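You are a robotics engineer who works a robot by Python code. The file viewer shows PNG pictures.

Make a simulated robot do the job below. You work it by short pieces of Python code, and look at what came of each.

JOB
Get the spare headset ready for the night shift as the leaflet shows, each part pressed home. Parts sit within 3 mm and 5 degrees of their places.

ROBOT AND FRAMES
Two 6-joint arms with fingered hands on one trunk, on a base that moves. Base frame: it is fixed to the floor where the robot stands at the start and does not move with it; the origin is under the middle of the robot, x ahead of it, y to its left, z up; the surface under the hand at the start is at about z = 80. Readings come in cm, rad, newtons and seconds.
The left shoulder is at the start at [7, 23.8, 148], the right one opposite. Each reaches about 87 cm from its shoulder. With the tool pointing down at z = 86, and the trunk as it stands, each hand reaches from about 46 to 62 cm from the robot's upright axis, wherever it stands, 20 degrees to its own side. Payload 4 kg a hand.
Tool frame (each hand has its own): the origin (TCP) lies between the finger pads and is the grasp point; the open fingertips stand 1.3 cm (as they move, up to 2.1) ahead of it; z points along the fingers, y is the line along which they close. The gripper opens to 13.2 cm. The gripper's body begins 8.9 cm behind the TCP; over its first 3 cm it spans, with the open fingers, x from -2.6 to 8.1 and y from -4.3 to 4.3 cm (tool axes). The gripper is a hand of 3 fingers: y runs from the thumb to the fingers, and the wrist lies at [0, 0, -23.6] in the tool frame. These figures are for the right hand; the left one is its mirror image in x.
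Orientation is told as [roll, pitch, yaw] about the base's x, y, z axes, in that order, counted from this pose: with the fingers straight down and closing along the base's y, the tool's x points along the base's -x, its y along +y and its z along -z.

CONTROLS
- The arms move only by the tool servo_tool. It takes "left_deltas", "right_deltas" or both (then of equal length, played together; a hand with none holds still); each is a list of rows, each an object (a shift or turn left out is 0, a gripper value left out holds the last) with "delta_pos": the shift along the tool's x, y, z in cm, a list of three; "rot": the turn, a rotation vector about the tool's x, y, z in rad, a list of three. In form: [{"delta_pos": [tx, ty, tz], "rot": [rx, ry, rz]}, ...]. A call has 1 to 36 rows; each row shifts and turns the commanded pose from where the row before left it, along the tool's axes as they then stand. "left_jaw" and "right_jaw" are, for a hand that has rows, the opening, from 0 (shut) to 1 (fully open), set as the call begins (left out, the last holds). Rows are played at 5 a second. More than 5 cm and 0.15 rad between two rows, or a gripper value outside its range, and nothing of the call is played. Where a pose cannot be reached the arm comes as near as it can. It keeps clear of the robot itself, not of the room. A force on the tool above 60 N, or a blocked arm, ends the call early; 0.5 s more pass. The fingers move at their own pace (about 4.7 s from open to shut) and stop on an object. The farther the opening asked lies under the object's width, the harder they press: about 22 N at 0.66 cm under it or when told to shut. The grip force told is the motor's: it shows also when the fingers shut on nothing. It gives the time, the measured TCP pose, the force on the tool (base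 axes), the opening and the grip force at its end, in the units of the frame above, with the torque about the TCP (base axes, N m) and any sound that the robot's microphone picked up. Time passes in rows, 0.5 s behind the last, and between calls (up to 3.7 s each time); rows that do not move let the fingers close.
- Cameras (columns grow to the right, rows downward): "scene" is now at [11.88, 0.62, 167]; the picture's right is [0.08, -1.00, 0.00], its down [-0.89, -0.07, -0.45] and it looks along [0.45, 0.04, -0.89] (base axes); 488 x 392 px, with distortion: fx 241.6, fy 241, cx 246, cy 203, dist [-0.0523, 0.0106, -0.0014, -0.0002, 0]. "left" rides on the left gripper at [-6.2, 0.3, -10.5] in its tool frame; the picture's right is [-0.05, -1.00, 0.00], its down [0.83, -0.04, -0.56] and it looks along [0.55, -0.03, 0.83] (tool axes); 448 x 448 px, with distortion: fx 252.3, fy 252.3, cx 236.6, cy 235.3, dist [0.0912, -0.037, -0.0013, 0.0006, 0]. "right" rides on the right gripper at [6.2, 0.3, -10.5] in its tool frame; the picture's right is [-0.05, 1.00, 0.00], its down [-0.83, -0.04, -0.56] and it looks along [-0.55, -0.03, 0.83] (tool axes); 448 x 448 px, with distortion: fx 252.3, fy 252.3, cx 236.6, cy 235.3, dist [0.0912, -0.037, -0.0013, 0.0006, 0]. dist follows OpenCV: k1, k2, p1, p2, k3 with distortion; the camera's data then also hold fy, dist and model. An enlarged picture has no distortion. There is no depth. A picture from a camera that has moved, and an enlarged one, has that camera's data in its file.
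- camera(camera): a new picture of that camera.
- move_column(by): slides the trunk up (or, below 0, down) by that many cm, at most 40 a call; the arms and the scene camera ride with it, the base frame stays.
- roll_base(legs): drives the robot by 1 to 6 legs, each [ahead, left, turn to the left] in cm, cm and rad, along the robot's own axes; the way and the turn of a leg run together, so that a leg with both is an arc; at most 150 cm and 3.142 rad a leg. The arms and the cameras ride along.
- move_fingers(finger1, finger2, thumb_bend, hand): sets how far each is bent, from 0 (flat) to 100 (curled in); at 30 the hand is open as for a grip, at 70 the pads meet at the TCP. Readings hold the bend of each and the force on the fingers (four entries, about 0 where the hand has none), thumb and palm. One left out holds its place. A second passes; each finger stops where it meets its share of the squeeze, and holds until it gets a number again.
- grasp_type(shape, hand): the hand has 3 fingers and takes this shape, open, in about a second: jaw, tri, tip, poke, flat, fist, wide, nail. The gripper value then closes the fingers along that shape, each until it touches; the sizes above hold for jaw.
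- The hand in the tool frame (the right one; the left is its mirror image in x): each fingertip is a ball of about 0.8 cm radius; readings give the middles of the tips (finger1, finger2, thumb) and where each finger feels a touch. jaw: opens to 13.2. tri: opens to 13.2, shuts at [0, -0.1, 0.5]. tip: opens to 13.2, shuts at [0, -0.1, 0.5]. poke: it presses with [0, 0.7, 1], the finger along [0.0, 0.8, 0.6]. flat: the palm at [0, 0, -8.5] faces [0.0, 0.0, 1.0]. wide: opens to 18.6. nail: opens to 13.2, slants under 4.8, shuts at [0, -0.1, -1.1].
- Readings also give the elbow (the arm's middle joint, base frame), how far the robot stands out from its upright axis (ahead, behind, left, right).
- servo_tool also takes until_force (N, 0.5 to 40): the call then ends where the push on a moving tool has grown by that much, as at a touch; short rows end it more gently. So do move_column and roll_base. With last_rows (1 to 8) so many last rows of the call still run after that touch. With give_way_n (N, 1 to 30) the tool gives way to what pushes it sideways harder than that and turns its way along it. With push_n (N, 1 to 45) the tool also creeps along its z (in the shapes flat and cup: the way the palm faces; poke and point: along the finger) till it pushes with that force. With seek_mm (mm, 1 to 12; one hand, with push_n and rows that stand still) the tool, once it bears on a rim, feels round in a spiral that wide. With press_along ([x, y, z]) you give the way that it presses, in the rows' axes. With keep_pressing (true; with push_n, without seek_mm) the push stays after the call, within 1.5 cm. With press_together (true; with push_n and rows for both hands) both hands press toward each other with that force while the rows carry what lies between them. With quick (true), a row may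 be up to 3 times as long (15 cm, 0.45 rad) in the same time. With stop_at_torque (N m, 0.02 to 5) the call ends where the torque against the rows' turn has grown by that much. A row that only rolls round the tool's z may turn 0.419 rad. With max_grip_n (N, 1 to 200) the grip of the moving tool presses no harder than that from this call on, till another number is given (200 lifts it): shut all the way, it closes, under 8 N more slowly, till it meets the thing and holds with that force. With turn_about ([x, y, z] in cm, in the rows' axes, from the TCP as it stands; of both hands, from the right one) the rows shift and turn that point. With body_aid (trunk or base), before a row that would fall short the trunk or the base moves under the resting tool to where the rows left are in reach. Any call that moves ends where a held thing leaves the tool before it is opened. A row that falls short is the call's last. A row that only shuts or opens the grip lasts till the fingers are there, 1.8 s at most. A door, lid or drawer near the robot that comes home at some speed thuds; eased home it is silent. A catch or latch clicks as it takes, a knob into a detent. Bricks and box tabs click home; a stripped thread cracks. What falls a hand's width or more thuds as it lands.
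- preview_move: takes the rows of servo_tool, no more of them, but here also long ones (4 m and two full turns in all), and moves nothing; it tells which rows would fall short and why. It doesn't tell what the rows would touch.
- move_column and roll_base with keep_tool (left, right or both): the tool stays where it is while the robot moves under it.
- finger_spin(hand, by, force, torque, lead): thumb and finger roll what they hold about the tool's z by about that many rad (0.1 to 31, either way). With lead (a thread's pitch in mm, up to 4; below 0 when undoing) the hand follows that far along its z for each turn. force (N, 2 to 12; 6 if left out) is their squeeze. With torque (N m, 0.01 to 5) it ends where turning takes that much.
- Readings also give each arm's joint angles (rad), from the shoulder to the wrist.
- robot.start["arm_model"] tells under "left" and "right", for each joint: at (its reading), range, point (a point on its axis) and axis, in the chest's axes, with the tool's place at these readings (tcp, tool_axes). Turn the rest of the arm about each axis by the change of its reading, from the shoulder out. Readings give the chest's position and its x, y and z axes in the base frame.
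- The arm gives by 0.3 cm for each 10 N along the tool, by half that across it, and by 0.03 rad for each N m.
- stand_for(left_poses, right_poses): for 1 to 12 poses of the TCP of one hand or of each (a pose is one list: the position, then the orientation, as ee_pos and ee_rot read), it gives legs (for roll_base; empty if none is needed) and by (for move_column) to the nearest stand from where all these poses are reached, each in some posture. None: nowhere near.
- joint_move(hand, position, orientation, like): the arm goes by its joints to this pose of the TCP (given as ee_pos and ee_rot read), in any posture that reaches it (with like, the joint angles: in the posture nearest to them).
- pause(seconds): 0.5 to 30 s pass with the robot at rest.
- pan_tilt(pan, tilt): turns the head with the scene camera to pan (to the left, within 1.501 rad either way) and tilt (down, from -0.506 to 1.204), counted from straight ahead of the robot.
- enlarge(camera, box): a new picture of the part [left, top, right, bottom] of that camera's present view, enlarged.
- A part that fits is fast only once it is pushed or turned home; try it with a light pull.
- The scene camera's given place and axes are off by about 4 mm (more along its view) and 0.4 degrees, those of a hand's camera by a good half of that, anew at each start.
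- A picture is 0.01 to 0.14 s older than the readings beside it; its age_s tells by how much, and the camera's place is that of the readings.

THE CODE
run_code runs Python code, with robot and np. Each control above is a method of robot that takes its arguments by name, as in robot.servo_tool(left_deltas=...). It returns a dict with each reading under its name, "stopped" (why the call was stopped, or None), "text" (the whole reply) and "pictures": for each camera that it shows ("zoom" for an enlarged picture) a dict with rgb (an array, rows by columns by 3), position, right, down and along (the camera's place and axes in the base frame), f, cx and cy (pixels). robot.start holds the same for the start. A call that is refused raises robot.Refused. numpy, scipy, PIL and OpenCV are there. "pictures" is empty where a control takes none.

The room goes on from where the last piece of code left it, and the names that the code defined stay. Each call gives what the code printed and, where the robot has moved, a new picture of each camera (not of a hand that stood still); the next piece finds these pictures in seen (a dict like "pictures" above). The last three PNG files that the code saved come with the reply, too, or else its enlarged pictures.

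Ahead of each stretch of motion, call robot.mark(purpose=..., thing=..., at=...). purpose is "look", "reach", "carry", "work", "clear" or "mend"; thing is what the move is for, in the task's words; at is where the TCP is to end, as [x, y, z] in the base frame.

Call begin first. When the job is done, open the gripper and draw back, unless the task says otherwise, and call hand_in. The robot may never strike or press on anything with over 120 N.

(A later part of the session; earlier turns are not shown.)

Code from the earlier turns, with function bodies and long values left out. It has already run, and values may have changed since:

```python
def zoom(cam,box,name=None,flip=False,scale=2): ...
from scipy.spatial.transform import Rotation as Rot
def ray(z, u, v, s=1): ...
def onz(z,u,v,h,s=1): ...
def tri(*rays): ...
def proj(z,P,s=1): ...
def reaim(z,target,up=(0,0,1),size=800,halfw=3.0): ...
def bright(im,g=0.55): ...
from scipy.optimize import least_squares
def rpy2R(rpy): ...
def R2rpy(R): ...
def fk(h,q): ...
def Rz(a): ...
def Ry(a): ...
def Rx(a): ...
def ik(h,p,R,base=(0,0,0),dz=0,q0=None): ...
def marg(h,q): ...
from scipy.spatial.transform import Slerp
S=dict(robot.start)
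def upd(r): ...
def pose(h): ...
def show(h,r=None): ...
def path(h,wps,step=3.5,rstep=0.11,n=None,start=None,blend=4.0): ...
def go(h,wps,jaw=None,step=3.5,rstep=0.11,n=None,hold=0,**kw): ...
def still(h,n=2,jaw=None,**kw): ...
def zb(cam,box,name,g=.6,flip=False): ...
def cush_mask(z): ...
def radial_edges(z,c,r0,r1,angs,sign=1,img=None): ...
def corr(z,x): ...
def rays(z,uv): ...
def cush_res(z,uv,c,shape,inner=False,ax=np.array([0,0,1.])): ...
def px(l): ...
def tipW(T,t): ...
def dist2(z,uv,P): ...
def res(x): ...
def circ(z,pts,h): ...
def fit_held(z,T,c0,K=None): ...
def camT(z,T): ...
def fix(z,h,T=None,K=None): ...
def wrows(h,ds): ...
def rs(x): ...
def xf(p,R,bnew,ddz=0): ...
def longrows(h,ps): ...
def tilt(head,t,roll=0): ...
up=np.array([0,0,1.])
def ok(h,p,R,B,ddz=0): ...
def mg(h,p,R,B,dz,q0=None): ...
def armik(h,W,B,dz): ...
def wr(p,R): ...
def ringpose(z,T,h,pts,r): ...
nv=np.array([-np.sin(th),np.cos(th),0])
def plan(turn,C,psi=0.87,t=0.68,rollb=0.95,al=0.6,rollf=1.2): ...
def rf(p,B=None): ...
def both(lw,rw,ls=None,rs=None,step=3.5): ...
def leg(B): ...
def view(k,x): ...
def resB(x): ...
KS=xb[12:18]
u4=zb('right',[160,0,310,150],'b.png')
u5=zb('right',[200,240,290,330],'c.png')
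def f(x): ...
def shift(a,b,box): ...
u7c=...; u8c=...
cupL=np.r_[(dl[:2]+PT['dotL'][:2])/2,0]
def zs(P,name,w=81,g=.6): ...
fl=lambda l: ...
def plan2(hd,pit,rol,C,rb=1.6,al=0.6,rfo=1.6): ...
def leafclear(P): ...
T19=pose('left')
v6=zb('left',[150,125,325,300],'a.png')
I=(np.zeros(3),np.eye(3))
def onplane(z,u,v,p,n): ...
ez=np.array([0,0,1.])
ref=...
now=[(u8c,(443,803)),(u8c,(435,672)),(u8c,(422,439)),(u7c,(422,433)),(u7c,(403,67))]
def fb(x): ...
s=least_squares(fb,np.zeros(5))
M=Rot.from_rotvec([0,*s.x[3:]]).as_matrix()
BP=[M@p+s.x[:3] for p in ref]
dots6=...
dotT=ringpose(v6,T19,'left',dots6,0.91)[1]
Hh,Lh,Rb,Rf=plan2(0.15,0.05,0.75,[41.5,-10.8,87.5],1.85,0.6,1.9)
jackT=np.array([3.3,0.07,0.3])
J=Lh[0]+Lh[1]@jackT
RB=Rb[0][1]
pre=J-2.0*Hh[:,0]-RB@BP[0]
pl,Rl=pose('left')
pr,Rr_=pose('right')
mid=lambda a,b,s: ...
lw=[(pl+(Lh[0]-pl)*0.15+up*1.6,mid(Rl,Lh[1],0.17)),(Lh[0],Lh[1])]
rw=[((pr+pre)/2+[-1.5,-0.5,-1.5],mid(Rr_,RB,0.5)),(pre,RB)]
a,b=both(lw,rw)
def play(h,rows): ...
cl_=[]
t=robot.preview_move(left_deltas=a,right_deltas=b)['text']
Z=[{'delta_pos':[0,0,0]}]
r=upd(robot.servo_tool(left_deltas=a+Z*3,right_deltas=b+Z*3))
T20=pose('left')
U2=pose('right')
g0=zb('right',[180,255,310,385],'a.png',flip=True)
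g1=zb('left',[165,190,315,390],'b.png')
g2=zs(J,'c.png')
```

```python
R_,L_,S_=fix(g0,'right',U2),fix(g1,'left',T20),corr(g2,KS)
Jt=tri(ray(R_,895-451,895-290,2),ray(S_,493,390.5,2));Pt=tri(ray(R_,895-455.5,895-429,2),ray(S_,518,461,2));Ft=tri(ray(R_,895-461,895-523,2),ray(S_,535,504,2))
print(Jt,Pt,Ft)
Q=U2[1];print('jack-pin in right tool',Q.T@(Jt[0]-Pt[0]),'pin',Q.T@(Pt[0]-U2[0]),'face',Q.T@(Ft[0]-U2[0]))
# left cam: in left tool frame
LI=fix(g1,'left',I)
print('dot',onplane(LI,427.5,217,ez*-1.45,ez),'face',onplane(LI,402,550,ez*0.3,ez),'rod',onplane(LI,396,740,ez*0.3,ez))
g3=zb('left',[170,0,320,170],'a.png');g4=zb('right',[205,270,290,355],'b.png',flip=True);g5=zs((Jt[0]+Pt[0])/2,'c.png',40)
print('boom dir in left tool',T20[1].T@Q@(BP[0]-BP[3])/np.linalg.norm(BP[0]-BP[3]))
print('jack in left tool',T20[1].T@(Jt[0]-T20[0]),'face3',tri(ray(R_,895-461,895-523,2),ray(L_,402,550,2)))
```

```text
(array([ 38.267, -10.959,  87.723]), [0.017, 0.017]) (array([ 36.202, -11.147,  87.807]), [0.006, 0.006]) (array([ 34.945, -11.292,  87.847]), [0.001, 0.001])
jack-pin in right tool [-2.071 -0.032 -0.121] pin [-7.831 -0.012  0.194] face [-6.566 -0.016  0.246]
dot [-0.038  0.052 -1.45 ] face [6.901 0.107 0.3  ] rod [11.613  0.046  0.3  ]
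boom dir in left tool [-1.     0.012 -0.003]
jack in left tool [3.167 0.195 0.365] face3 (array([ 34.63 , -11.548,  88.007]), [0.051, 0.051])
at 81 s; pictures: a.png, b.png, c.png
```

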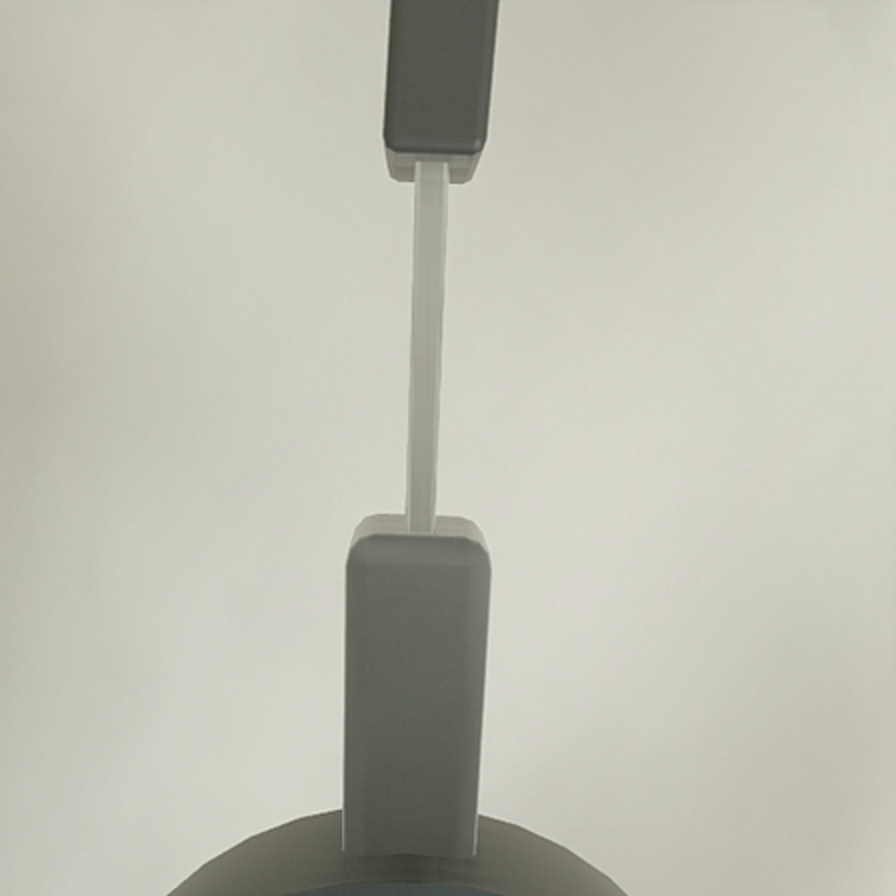

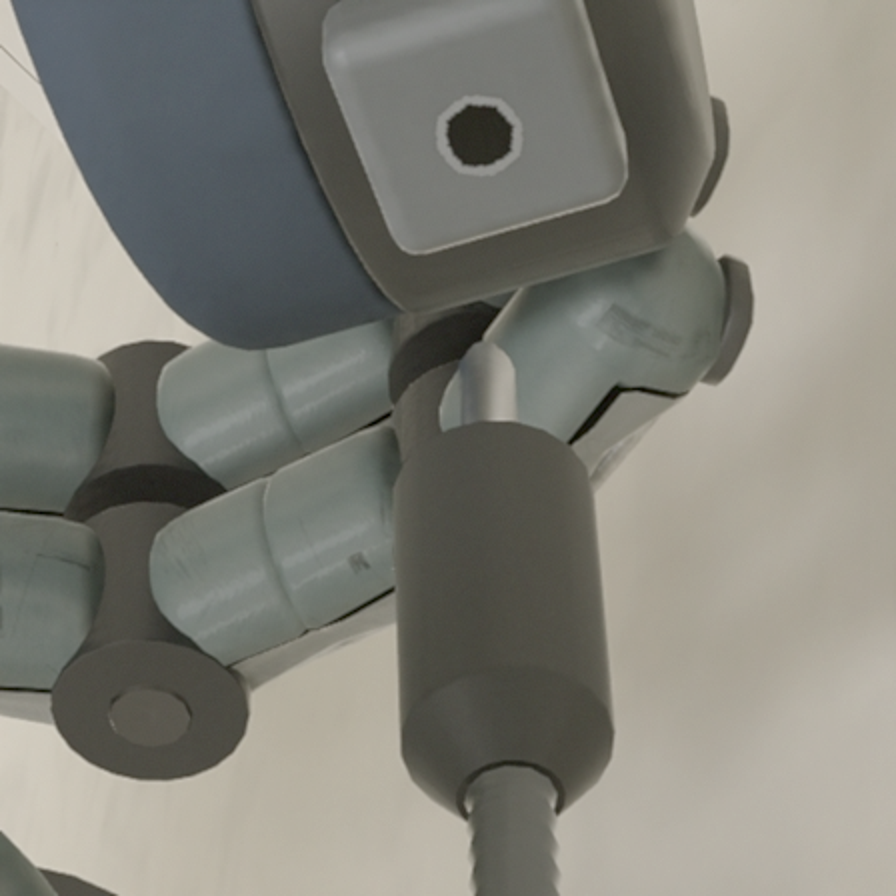

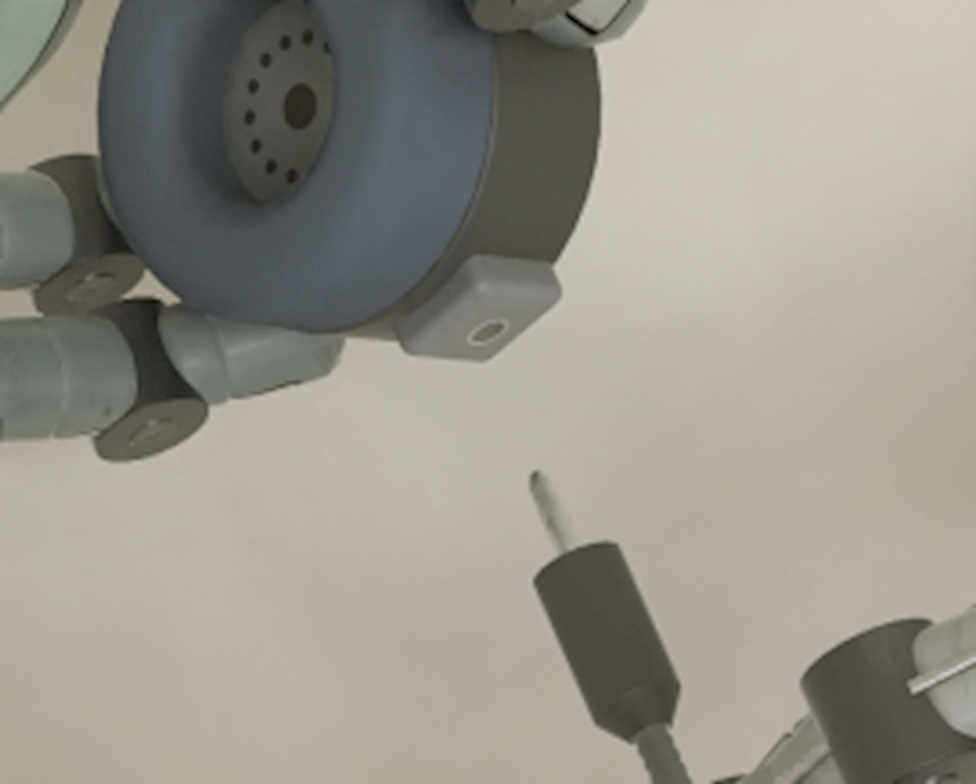

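```python
LI3=fix(g3,'left',I);h1,h2=onplane(LI3,410,850,ez*-0.2,ez),onplane(LI3,435,150,ez*-0.7,ez);print(h1,h2)
dl_=np.array([-1.75,-0.03,-0.10])
r=upd(robot.servo_tool(right_deltas=[{'delta_pos':(dl_*w).tolist()} for w in (0.3,0.4,0.3)]+Z*3));show('right',r)
U3=pose('right');g6=zb('right',[205,270,290,355],'a.png',flip=True);g7=zs(Jt[0]-0.5*Hh[:,0],'b.png',40);g8=zb('left',[190,265,280,355],'c.png')
```

```text
[-2.959  0.087 -0.2  ] [-7.026  0.161 -0.7  ]
stopped None
  | time_s: 82.6
  | right joints allow a turn about the tool's z of: [4.887, -1.047]
  | robot x, y, heading: [-0.38, -2.11, -0.322]
right ee_pos [30.15, -12.48, 88.24]
right ee_rot [1.101, 0.053, 0.15]
right wrist_force [-0.8, -0.2, -0.2]
right moment [-0.01, 0.02, -0.02]
right finger_gap 0.15
right grip_force 22.4
right finger forces [9.5, 9.4, 0.1, 0.0, 19.0, 0.1]
right fingertips [[1.17, 0.78, 0.44], [-1.15, 0.84, 0.36], [0.03, -0.79, 0.27]]
right joint angles [0.056, -0.117, 0.0, 1.311, 0.871, -1.876, -1.92]
at 83 s; pictures: scene, right, a.png, b.png, c.png
```

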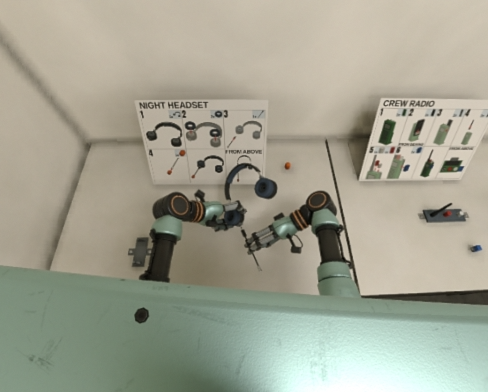

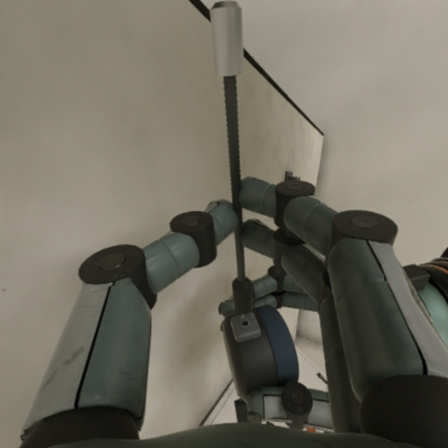

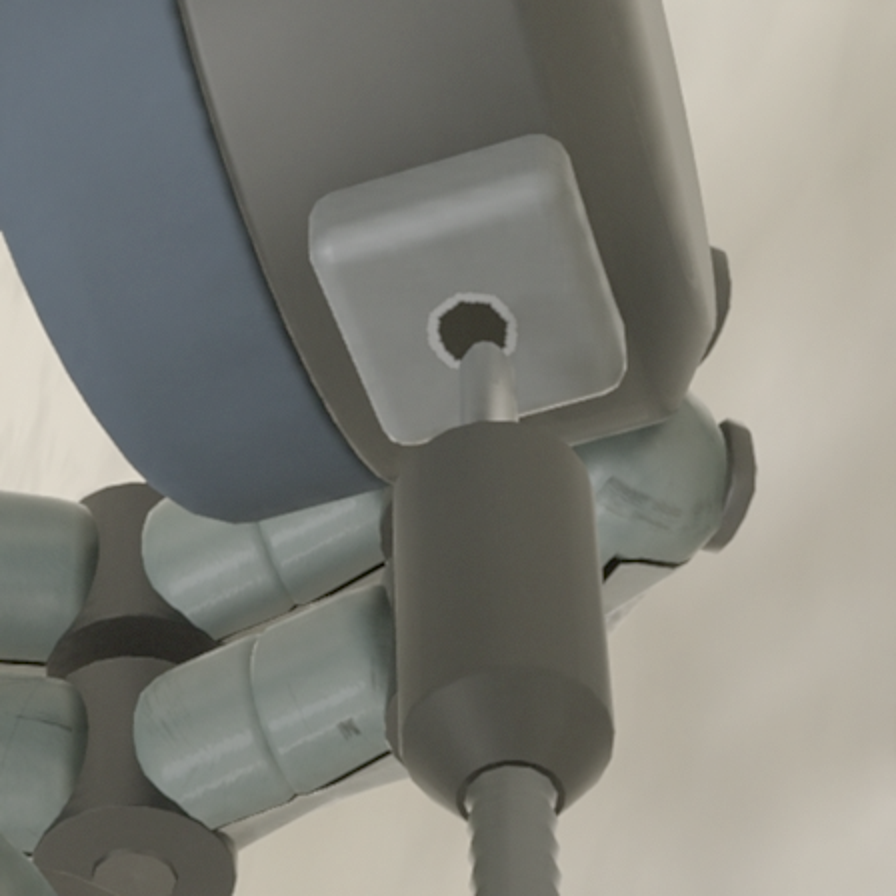

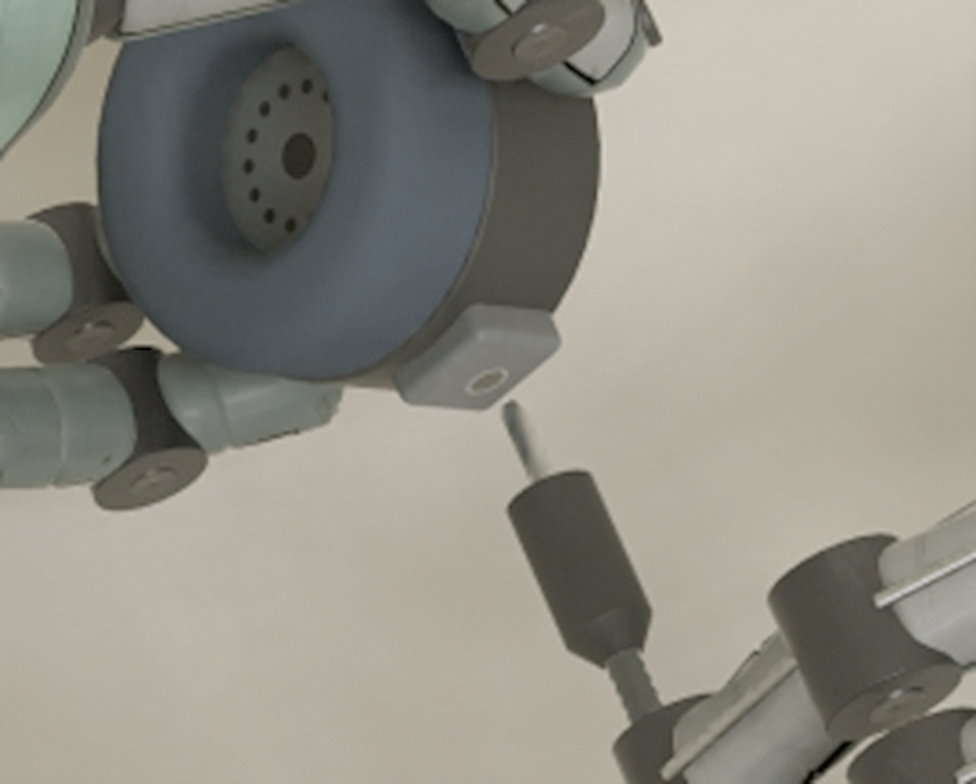

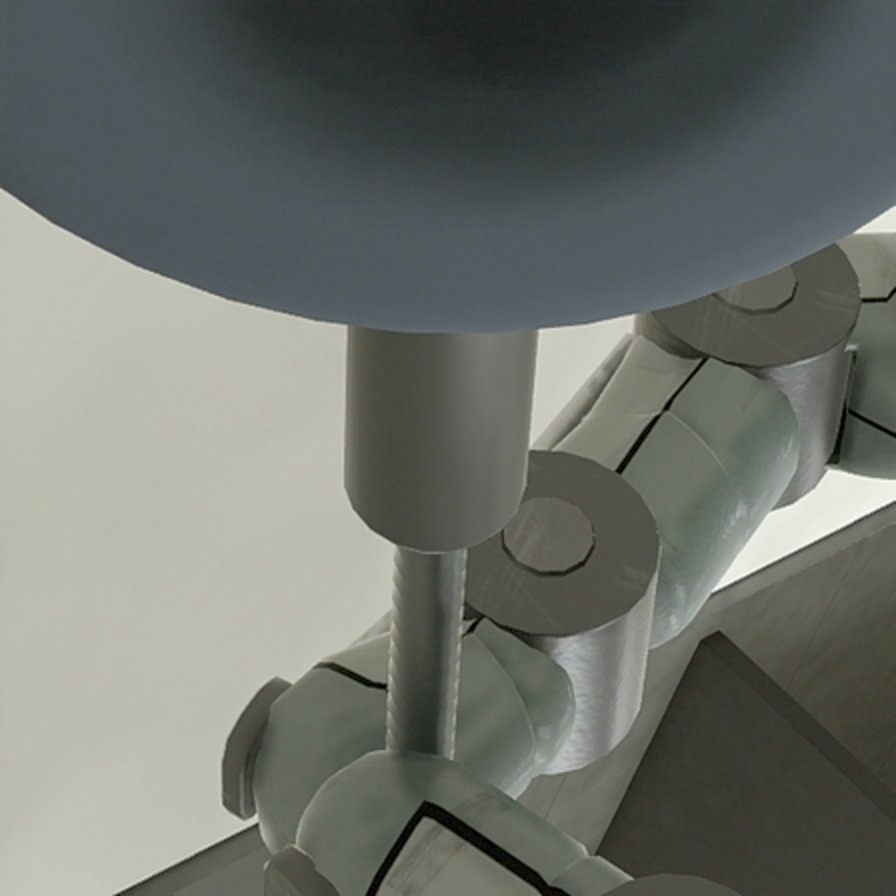

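```python
R_,S_=fix(g6,'right',U3),corr(g7,KS)
Jt=tri(ray(R_,895-472.5,895-331,2),ray(S_,487,381,2));Pt=tri(ray(R_,895-486,895-351,2),ray(S_,511,403,2))
print(Jt,Pt,U3[1].T@(Jt[0]-Pt[0]))
R_,S_=fix(g4,'right',U2),corr(g5,KS)
J0=tri(ray(R_,895-479.5,895-136,2),ray(S_,489,332,2));P0_=tri(ray(R_,895-486,895-351,2),ray(S_,536,473,2));print(U2[1].T@(J0[0]-P0_[0]))
LI=fix(g8,'left',I);print(onplane(LI,442,335,ez*0.3,ez),onplane(LI,421,740,ez*0.3,ez))
print(U2[1].T@(U3[0]-U2[0]),U2[1].T@(g6['position']-g4['position']))
```

```text
(array([ 38.221, -10.959,  87.731]), [0.04, 0.04]) (array([ 37.846, -11.189,  87.755]), [0.038, 0.038]) [-0.406  0.075  0.154]
[-2.021 -0.034 -0.163]
[ 5.694 -0.141  0.3  ] [ 9.883 -0.176  0.3  ]
[-1.633 -0.106 -0.223] [-1.662 -0.177 -0.544]
at 83 s; pictures: none, as the robot has not moved
```

```python
dl_=np.array([-0.12,0.07,0.15])
r=upd(robot.servo_tool(right_deltas=[{'delta_pos':dl_.tolist()}]+Z*2));show('right',r)
U4=pose('right');g6=zb('right',[205,270,290,355],'a.png',flip=True);g7=zs(Jt[0]-0.5*Hh[:,0],'b.png',40);g8=zb('left',[190,265,280,355],'c.png')
```

```text
stopped None
  | time_s: 83.3
  | right joints allow a turn about the tool's z of: [4.887, -1.047]
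  | robot x, y, heading: [-0.38, -2.11, -0.322]
right ee_pos [30.4, -12.44, 88.34]
right ee_rot [1.101, 0.053, 0.15]
right wrist_force [-0.6, -0.5, -0.5]
right moment [0.0, 0.0, 0.01]
right finger_gap 0.15
right grip_force 21.8
right finger forces [9.5, 9.4, 0.0, 0.1, 19.0, 0.0]
right fingertips [[1.17, 0.78, 0.44], [-1.15, 0.84, 0.36], [0.03, -0.79, 0.27]]
right joint angles [0.059, -0.12, 0.0, 1.307, 0.866, -1.874, -1.92]
at 83 s; pictures: scene, a.png, b.png, c.png
```

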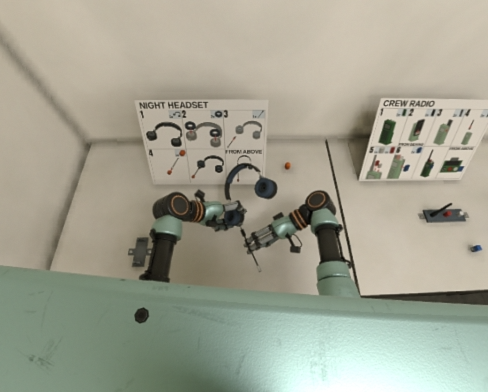

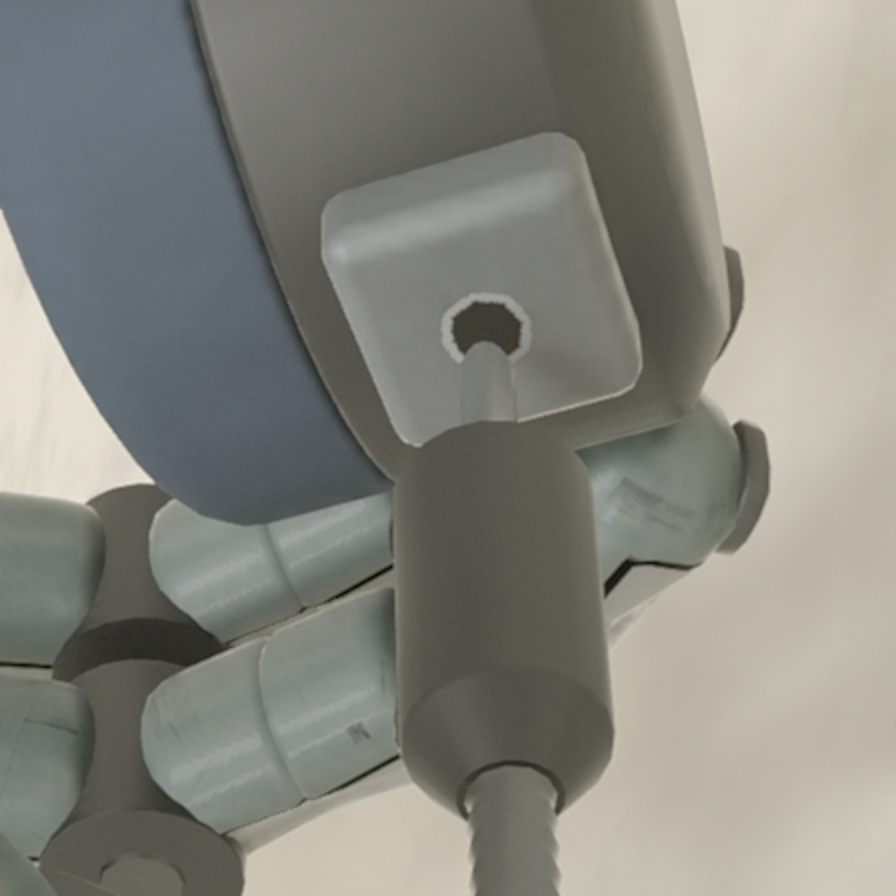

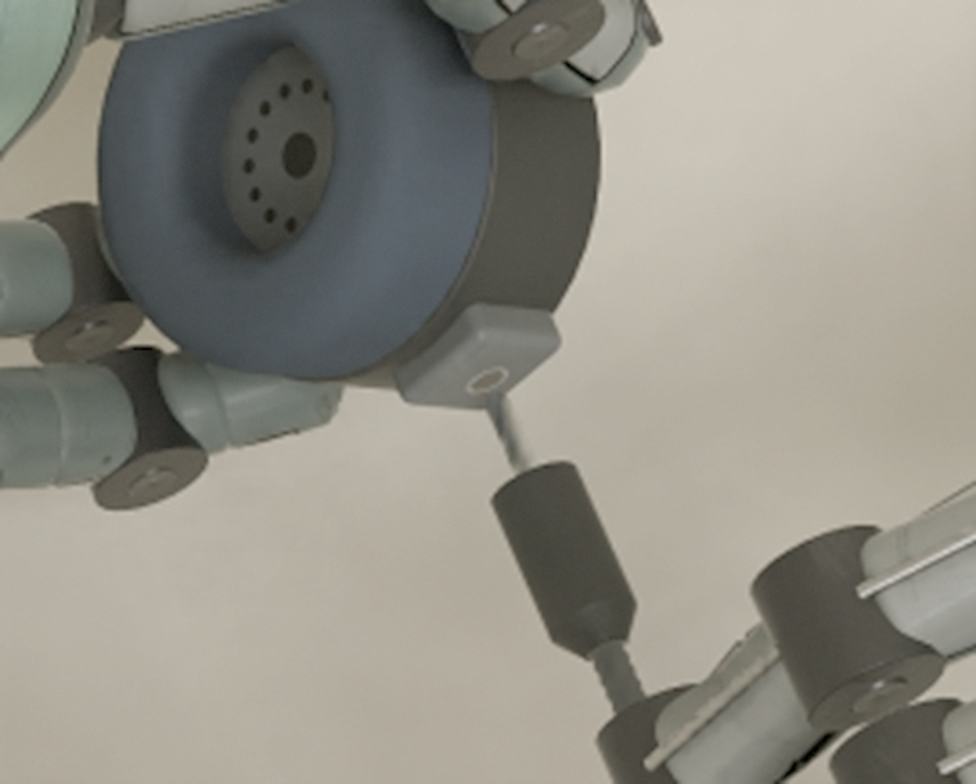

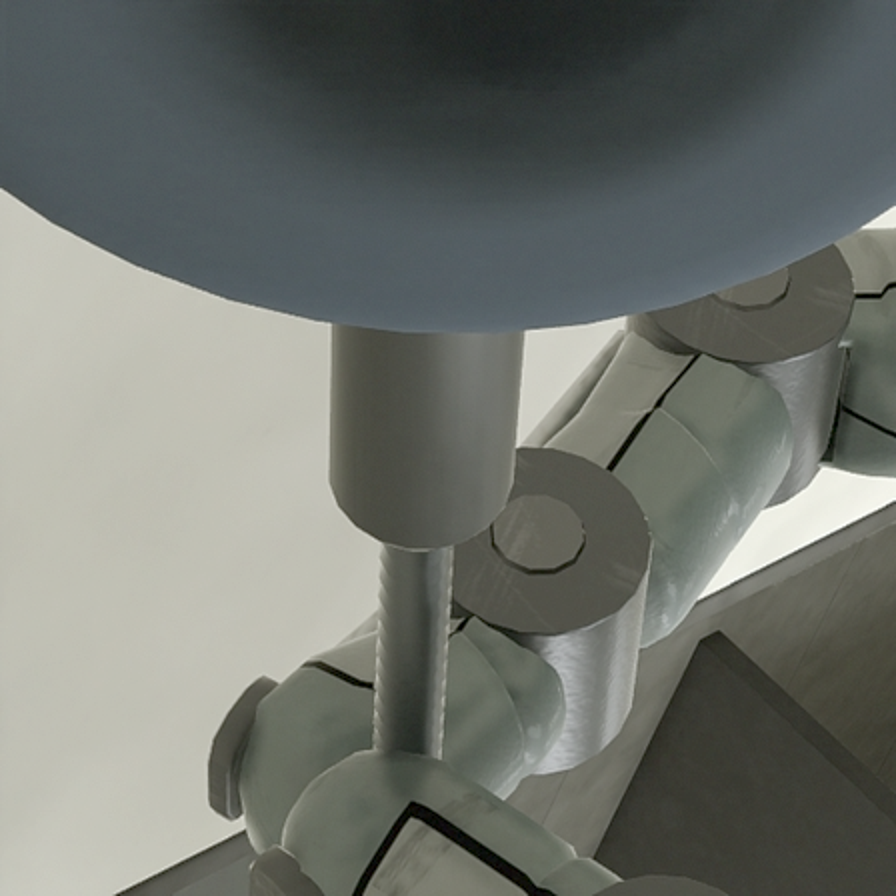

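```python
ax=np.array([-1,0.002,0.009])
robot.mark(purpose='work',thing='microphone boom',at=(U4[0]+U4[1]@ax*1.7).tolist())
r=upd(robot.servo_tool(right_deltas=[{'delta_pos':(ax*0.12+[0,0,0.02]).tolist()}]+[{'delta_pos':(ax*0.12).tolist()}]*6,until_force=4));show('right',r);show('left')
g6=zb('right',[205,260,290,345],'a.png',flip=True);g7=zs(Jt[0]-0.5*Hh[:,0],'b.png',40)
```

```text
stopped None
  | time_s: 85.0
  | right joints allow a turn about the tool's z of: [4.887, -1.047]
  | robot x, y, heading: [-0.38, -2.11, -0.322]
right ee_pos [31.1, -12.14, 88.21]
right ee_rot [1.101, 0.053, 0.15]
right wrist_force [-0.2, -0.1, -0.2]
right moment [-0.02, 0.01, -0.02]
right finger_gap 0.11
right grip_force 21.7
right finger forces [10.0, 9.1, 0.0, 0.1, 18.7, 0.0]
right fingertips [[1.15, 0.64, 0.37], [-1.2, 0.67, 0.33], [-0.03, -0.81, 0.31]]
right joint angles [0.084, -0.127, 0.0, 1.272, 0.86, -1.866, -1.923]
left ee_pos [41.41, -10.37, 87.96]
left ee_rot [-0.748, 0.049, 0.148]
left wrist_force [0.0, -0.5, -1.1]
left moment [0.04, 0.1, 0.01]
left finger_gap 5.06
left grip_force 21.5
left finger forces [10.9, 11.1, 0.1, 0.0, 20.0, 0.0]
left fingertips [[-1.15, 3.4, 0.53], [1.23, 3.38, 0.48], [0.03, -3.37, 0.26]]
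left joint angles [-0.19, -0.129, 0.0, 1.763, 0.585, -1.307, 1.932]
at 85 s; pictures: scene, right, a.png, b.png
```

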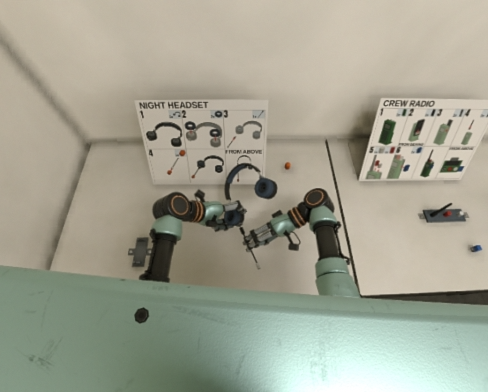

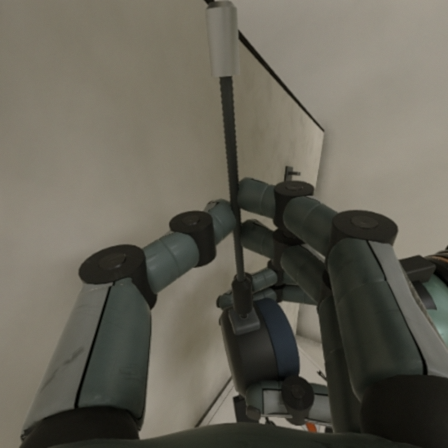

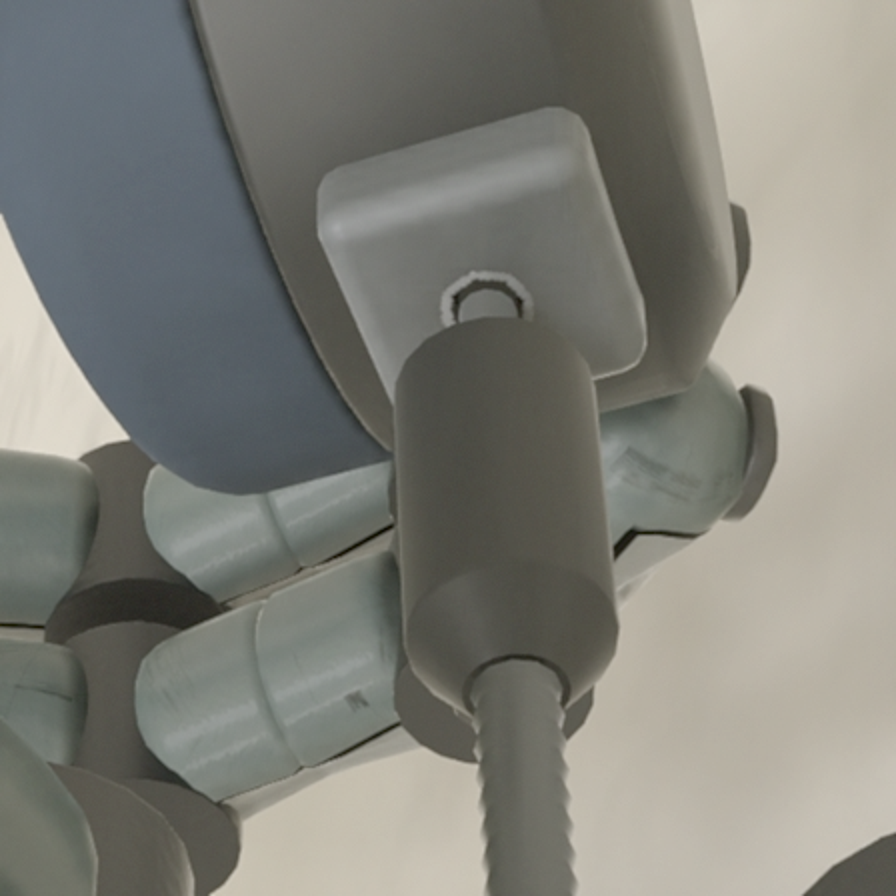

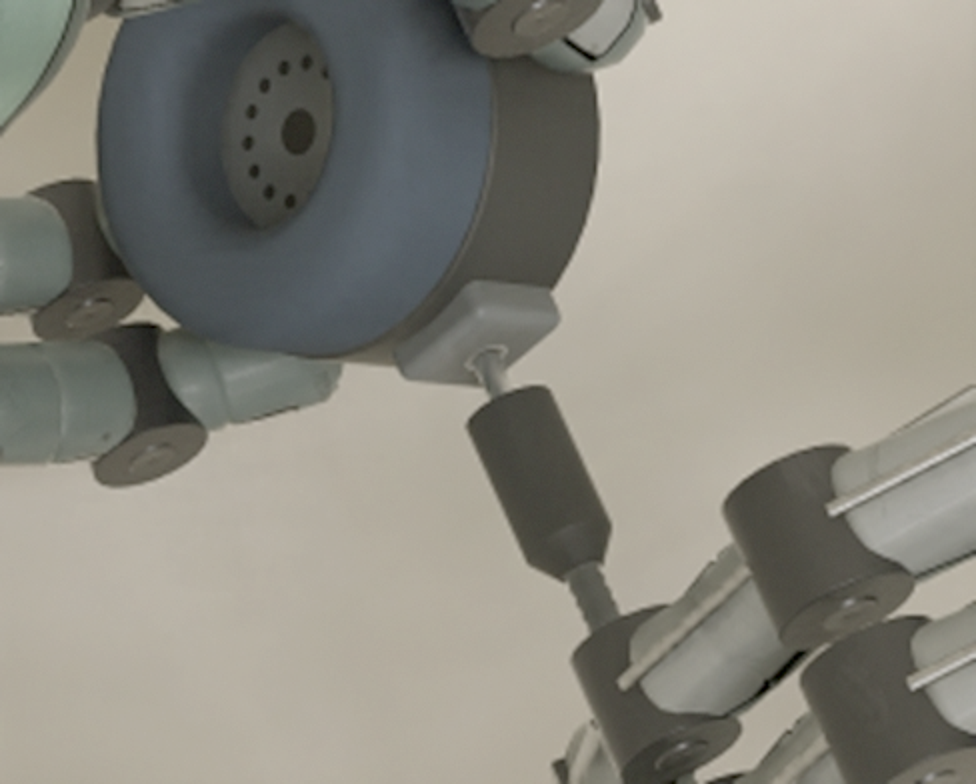

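```python
r=upd(robot.servo_tool(right_deltas=[{'delta_pos':(ax*0.12).tolist()}]*14,until_force=13));show('right',r);show('left')
g6=zb('right',[205,250,290,335],'a.png',flip=True);g7=zs(Jt[0]-0.5*Hh[:,0],'b.png',40)
```

```text
stopped None
  | time_s: 88.3
  | right joints allow a turn about the tool's z of: [4.887, -1.047]
  | robot x, y, heading: [-0.38, -2.11, -0.322]
  | heard: snap
right ee_pos [32.52, -11.91, 88.07]
right ee_rot [1.1, 0.057, 0.149]
right wrist_force [-4.3, 2.3, -1.6]
right moment [0.03, -0.01, -0.01]
right finger_gap 0.0
right grip_force 22.2
right finger forces [0.1, 0.0, 0.0, 0.0, 12.8, 0.0]
right fingertips [[1.26, 0.18, 0.21], [-1.17, 0.37, 0.34], [-0.01, -0.44, 0.26]]
right joint angles [0.134, -0.138, 0.0, 1.201, 0.85, -1.847, -1.932]
left ee_pos [41.69, -10.66, 88.04]
left ee_rot [-0.754, 0.048, 0.154]
left wrist_force [3.8, -1.7, 0.6]
left moment [-0.01, 0.17, 0.26]
left finger_gap 5.02
left grip_force 21.9
left finger forces [10.0, 11.1, 0.0, 0.1, 21.5, 0.0]
left fingertips [[-1.15, 3.35, 0.47], [1.25, 3.23, 0.46], [0.02, -3.42, 0.26]]
left joint angles [-0.185, -0.129, 0.0, 1.763, 0.588, -1.304, 1.939]
at 88 s; pictures: scene, right, a.png, b.png
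```

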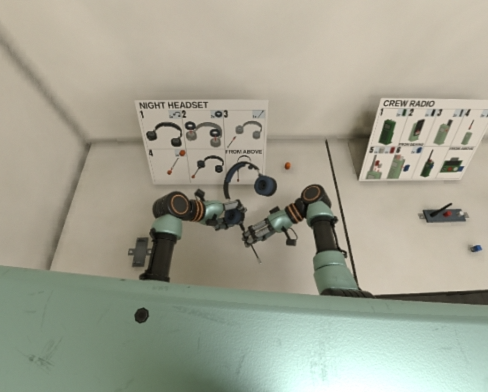

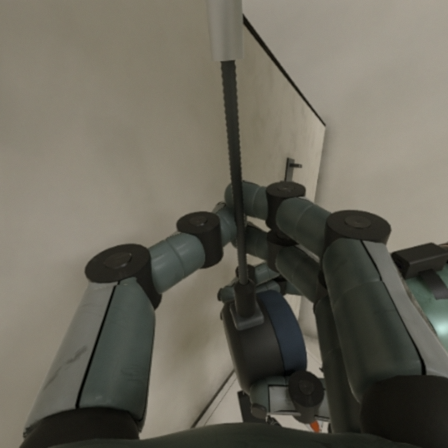

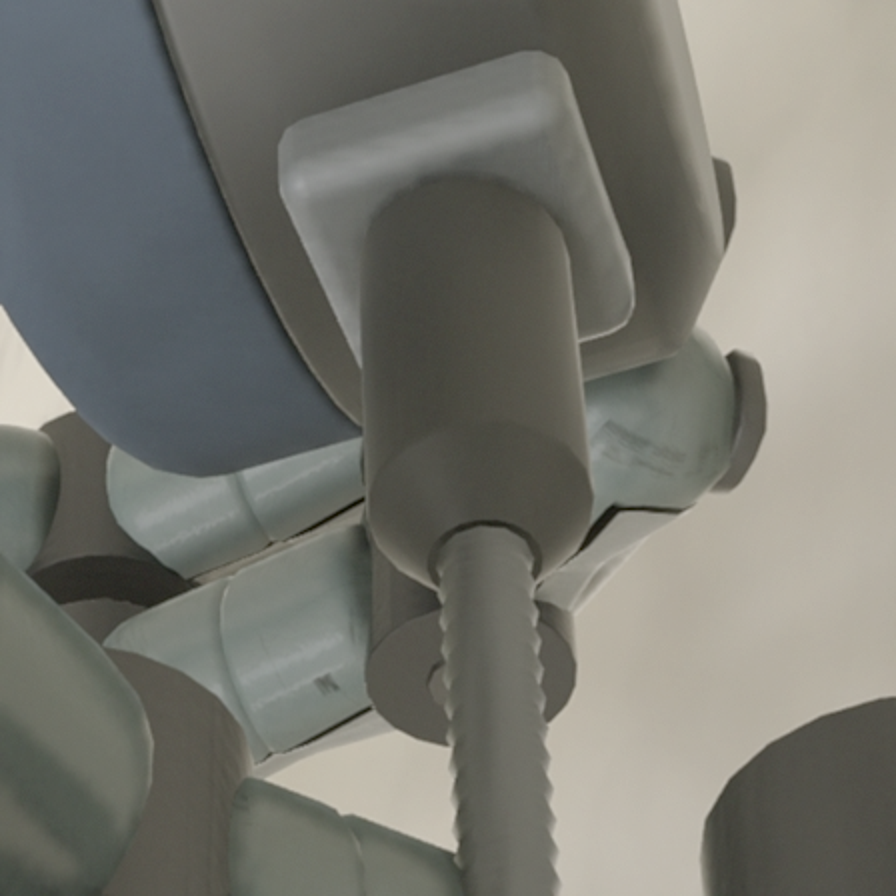

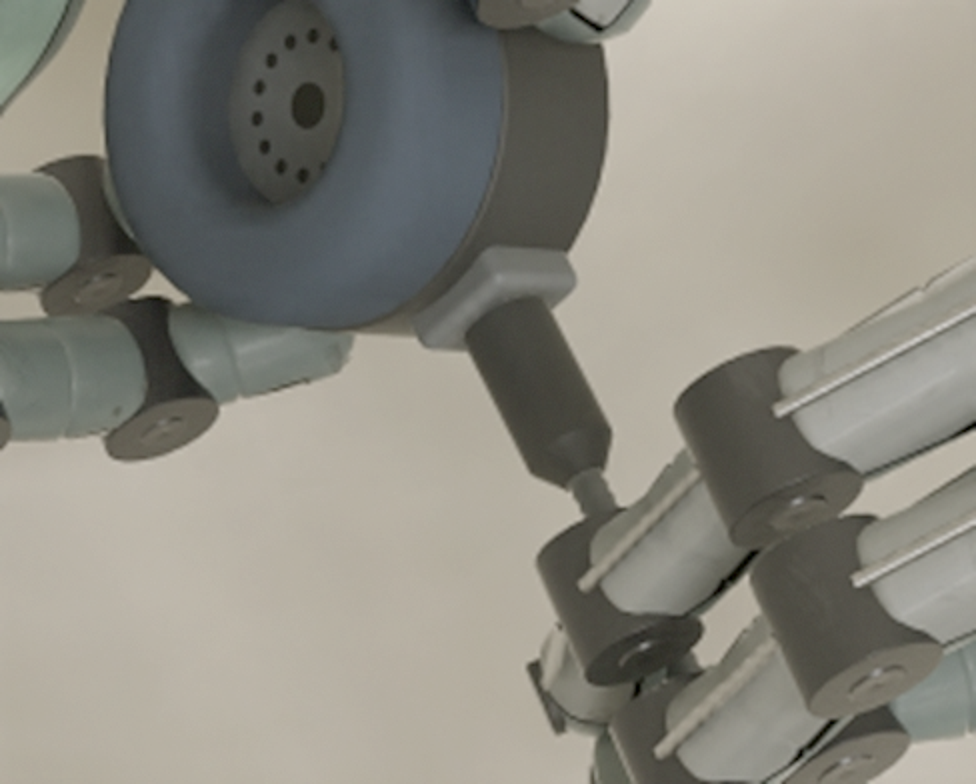

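```python
robot.mark(purpose='work',thing='microphone boom (light pull)',at=(pose('right')[0]-pose('right')[1]@ax*0.3).tolist())
r=upd(robot.servo_tool(right_deltas=[{'delta_pos':[0.1,0,0.02]}]*3+Z*3));show('right',r);show('left');print(S['right_mean force'],S['left_mean force'])
g6=zb('right',[205,250,290,335],'a.png',flip=True);g7=zs(Jt[0]-0.5*Hh[:,0],'b.png',40)
```

```text
stopped None
  | time_s: 89.7
  | right joints allow a turn about the tool's z of: [4.887, -1.047]
  | robot x, y, heading: [-0.38, -2.11, -0.322]
right ee_pos [32.41, -11.87, 88.03]
right ee_rot [1.1, 0.055, 0.148]
right wrist_force [-1.6, 1.5, -2.5]
right moment [0.0, 0.02, 0.02]
right finger_gap 0.0
right grip_force 22.2
right finger forces [0.0, 0.1, 0.0, 0.0, 0.0, 0.0]
right fingertips [[1.15, 0.14, 0.28], [-1.17, 0.37, 0.34], [0.05, -0.36, 0.19]]
right joint angles [0.127, -0.138, 0.0, 1.211, 0.85, -1.847, -1.932]
left ee_pos [41.56, -10.63, 88.01]
left ee_rot [-0.756, 0.055, 0.159]
left wrist_force [3.7, -2.5, 0.7]
left moment [0.03, 0.24, 0.22]
left finger_gap 5.02
left grip_force 22.1
left finger forces [9.9, 11.6, 0.0, 0.0, 21.7, 0.0]
left fingertips [[-1.15, 3.35, 0.47], [1.25, 3.23, 0.46], [0.02, -3.42, 0.26]]
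left joint angles [-0.188, -0.133, 0.0, 1.763, 0.588, -1.306, 1.944]
[-2.4, 2.27, -2.12] [2.23, -2.4, 0.77]
at 90 s; pictures: scene, a.png, b.png
```

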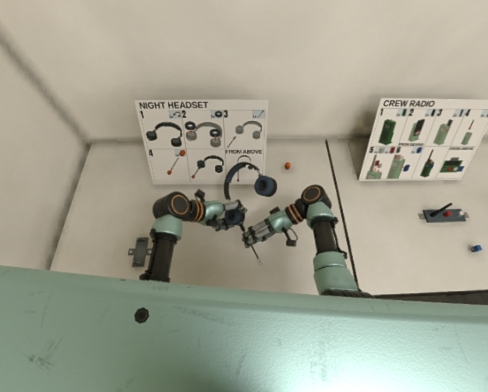

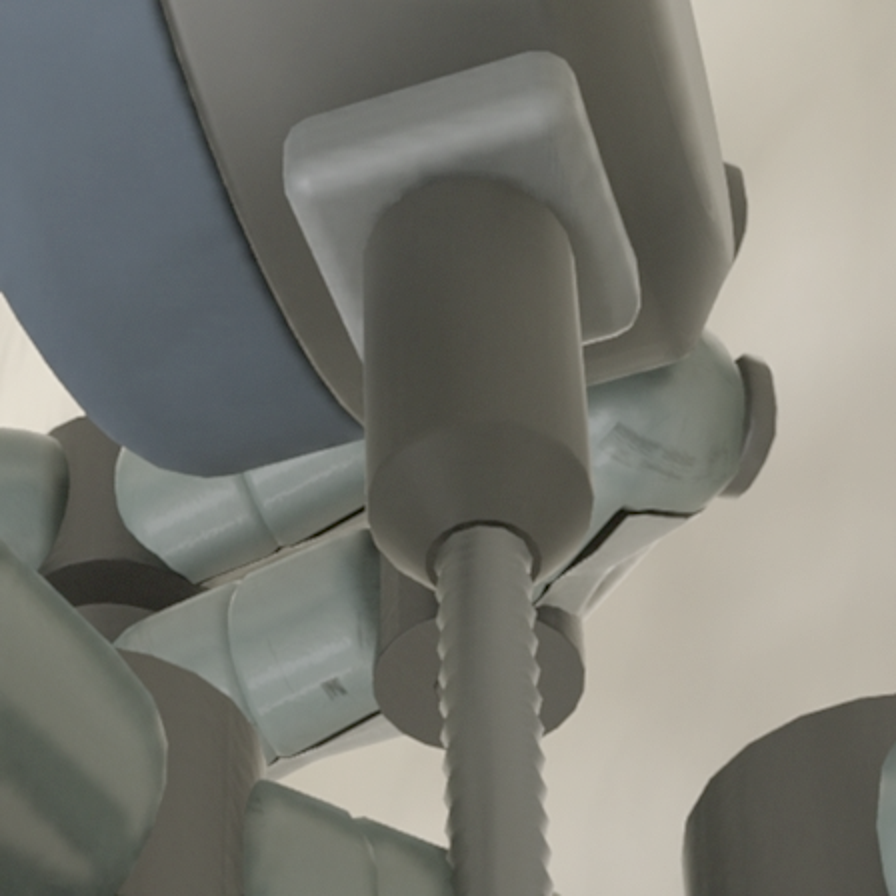

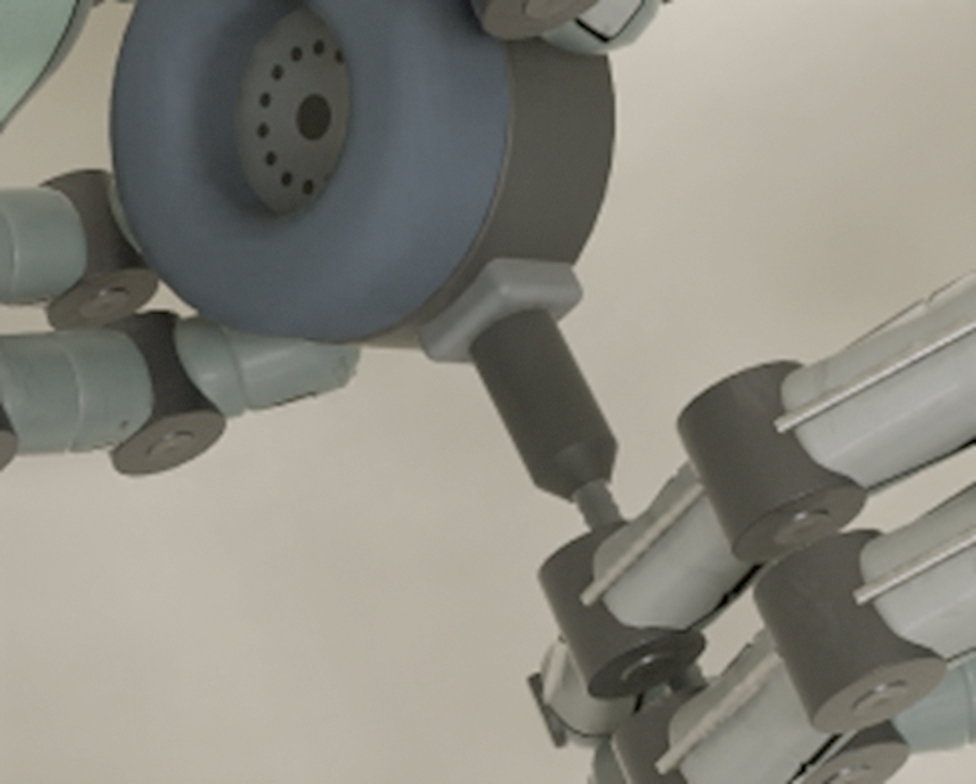

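```python
r=upd(robot.servo_tool(right_deltas=[{'delta_pos':[0.14,0,0.03]}]*3+Z*3));show('right',r);show('left');print(pose('right')[1].T@S['right_mean force'],S['left_mean force'])
g6=zb('right',[205,250,290,335],'a.png',flip=True);g7=zs(Jt[0]-0.5*Hh[:,0],'b.png',40)
```

```text
stopped None
  | time_s: 91.0
  | right joints allow a turn about the tool's z of: [4.887, -1.047]
  | robot x, y, heading: [-0.38, -2.11, -0.322]
right ee_pos [32.14, -11.81, 88.06]
right ee_rot [1.1, 0.055, 0.147]
right wrist_force [0.8, 2.2, -2.3]
right moment [-0.01, -0.01, 0.02]
right finger_gap 0.0
right grip_force 22.3
right finger forces [0.0, 0.0, 0.1, 0.1, 0.0, 0.0]
right fingertips [[1.15, 0.14, 0.28], [-1.17, 0.37, 0.34], [0.05, -0.36, 0.19]]
right joint angles [0.115, -0.138, 0.0, 1.225, 0.85, -1.848, -1.93]
left ee_pos [41.43, -10.63, 88.01]
left ee_rot [-0.754, 0.059, 0.154]
left wrist_force [-1.6, -2.7, 1.0]
left moment [0.04, 0.27, 0.22]
left finger_gap 5.03
left grip_force 22.2
left finger forces [9.4, 12.1, 0.0, 0.0, 22.2, 0.0]
left fingertips [[-1.15, 3.35, 0.47], [1.25, 3.23, 0.46], [0.04, -3.42, 0.37]]
left joint angles [-0.19, -0.133, 0.0, 1.763, 0.588, -1.309, 1.944]
[-1.992 -1.008  3.518] [-1.22, -3.32, 1.06]
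at 91 s; pictures: scene, right, a.png, b.png
```

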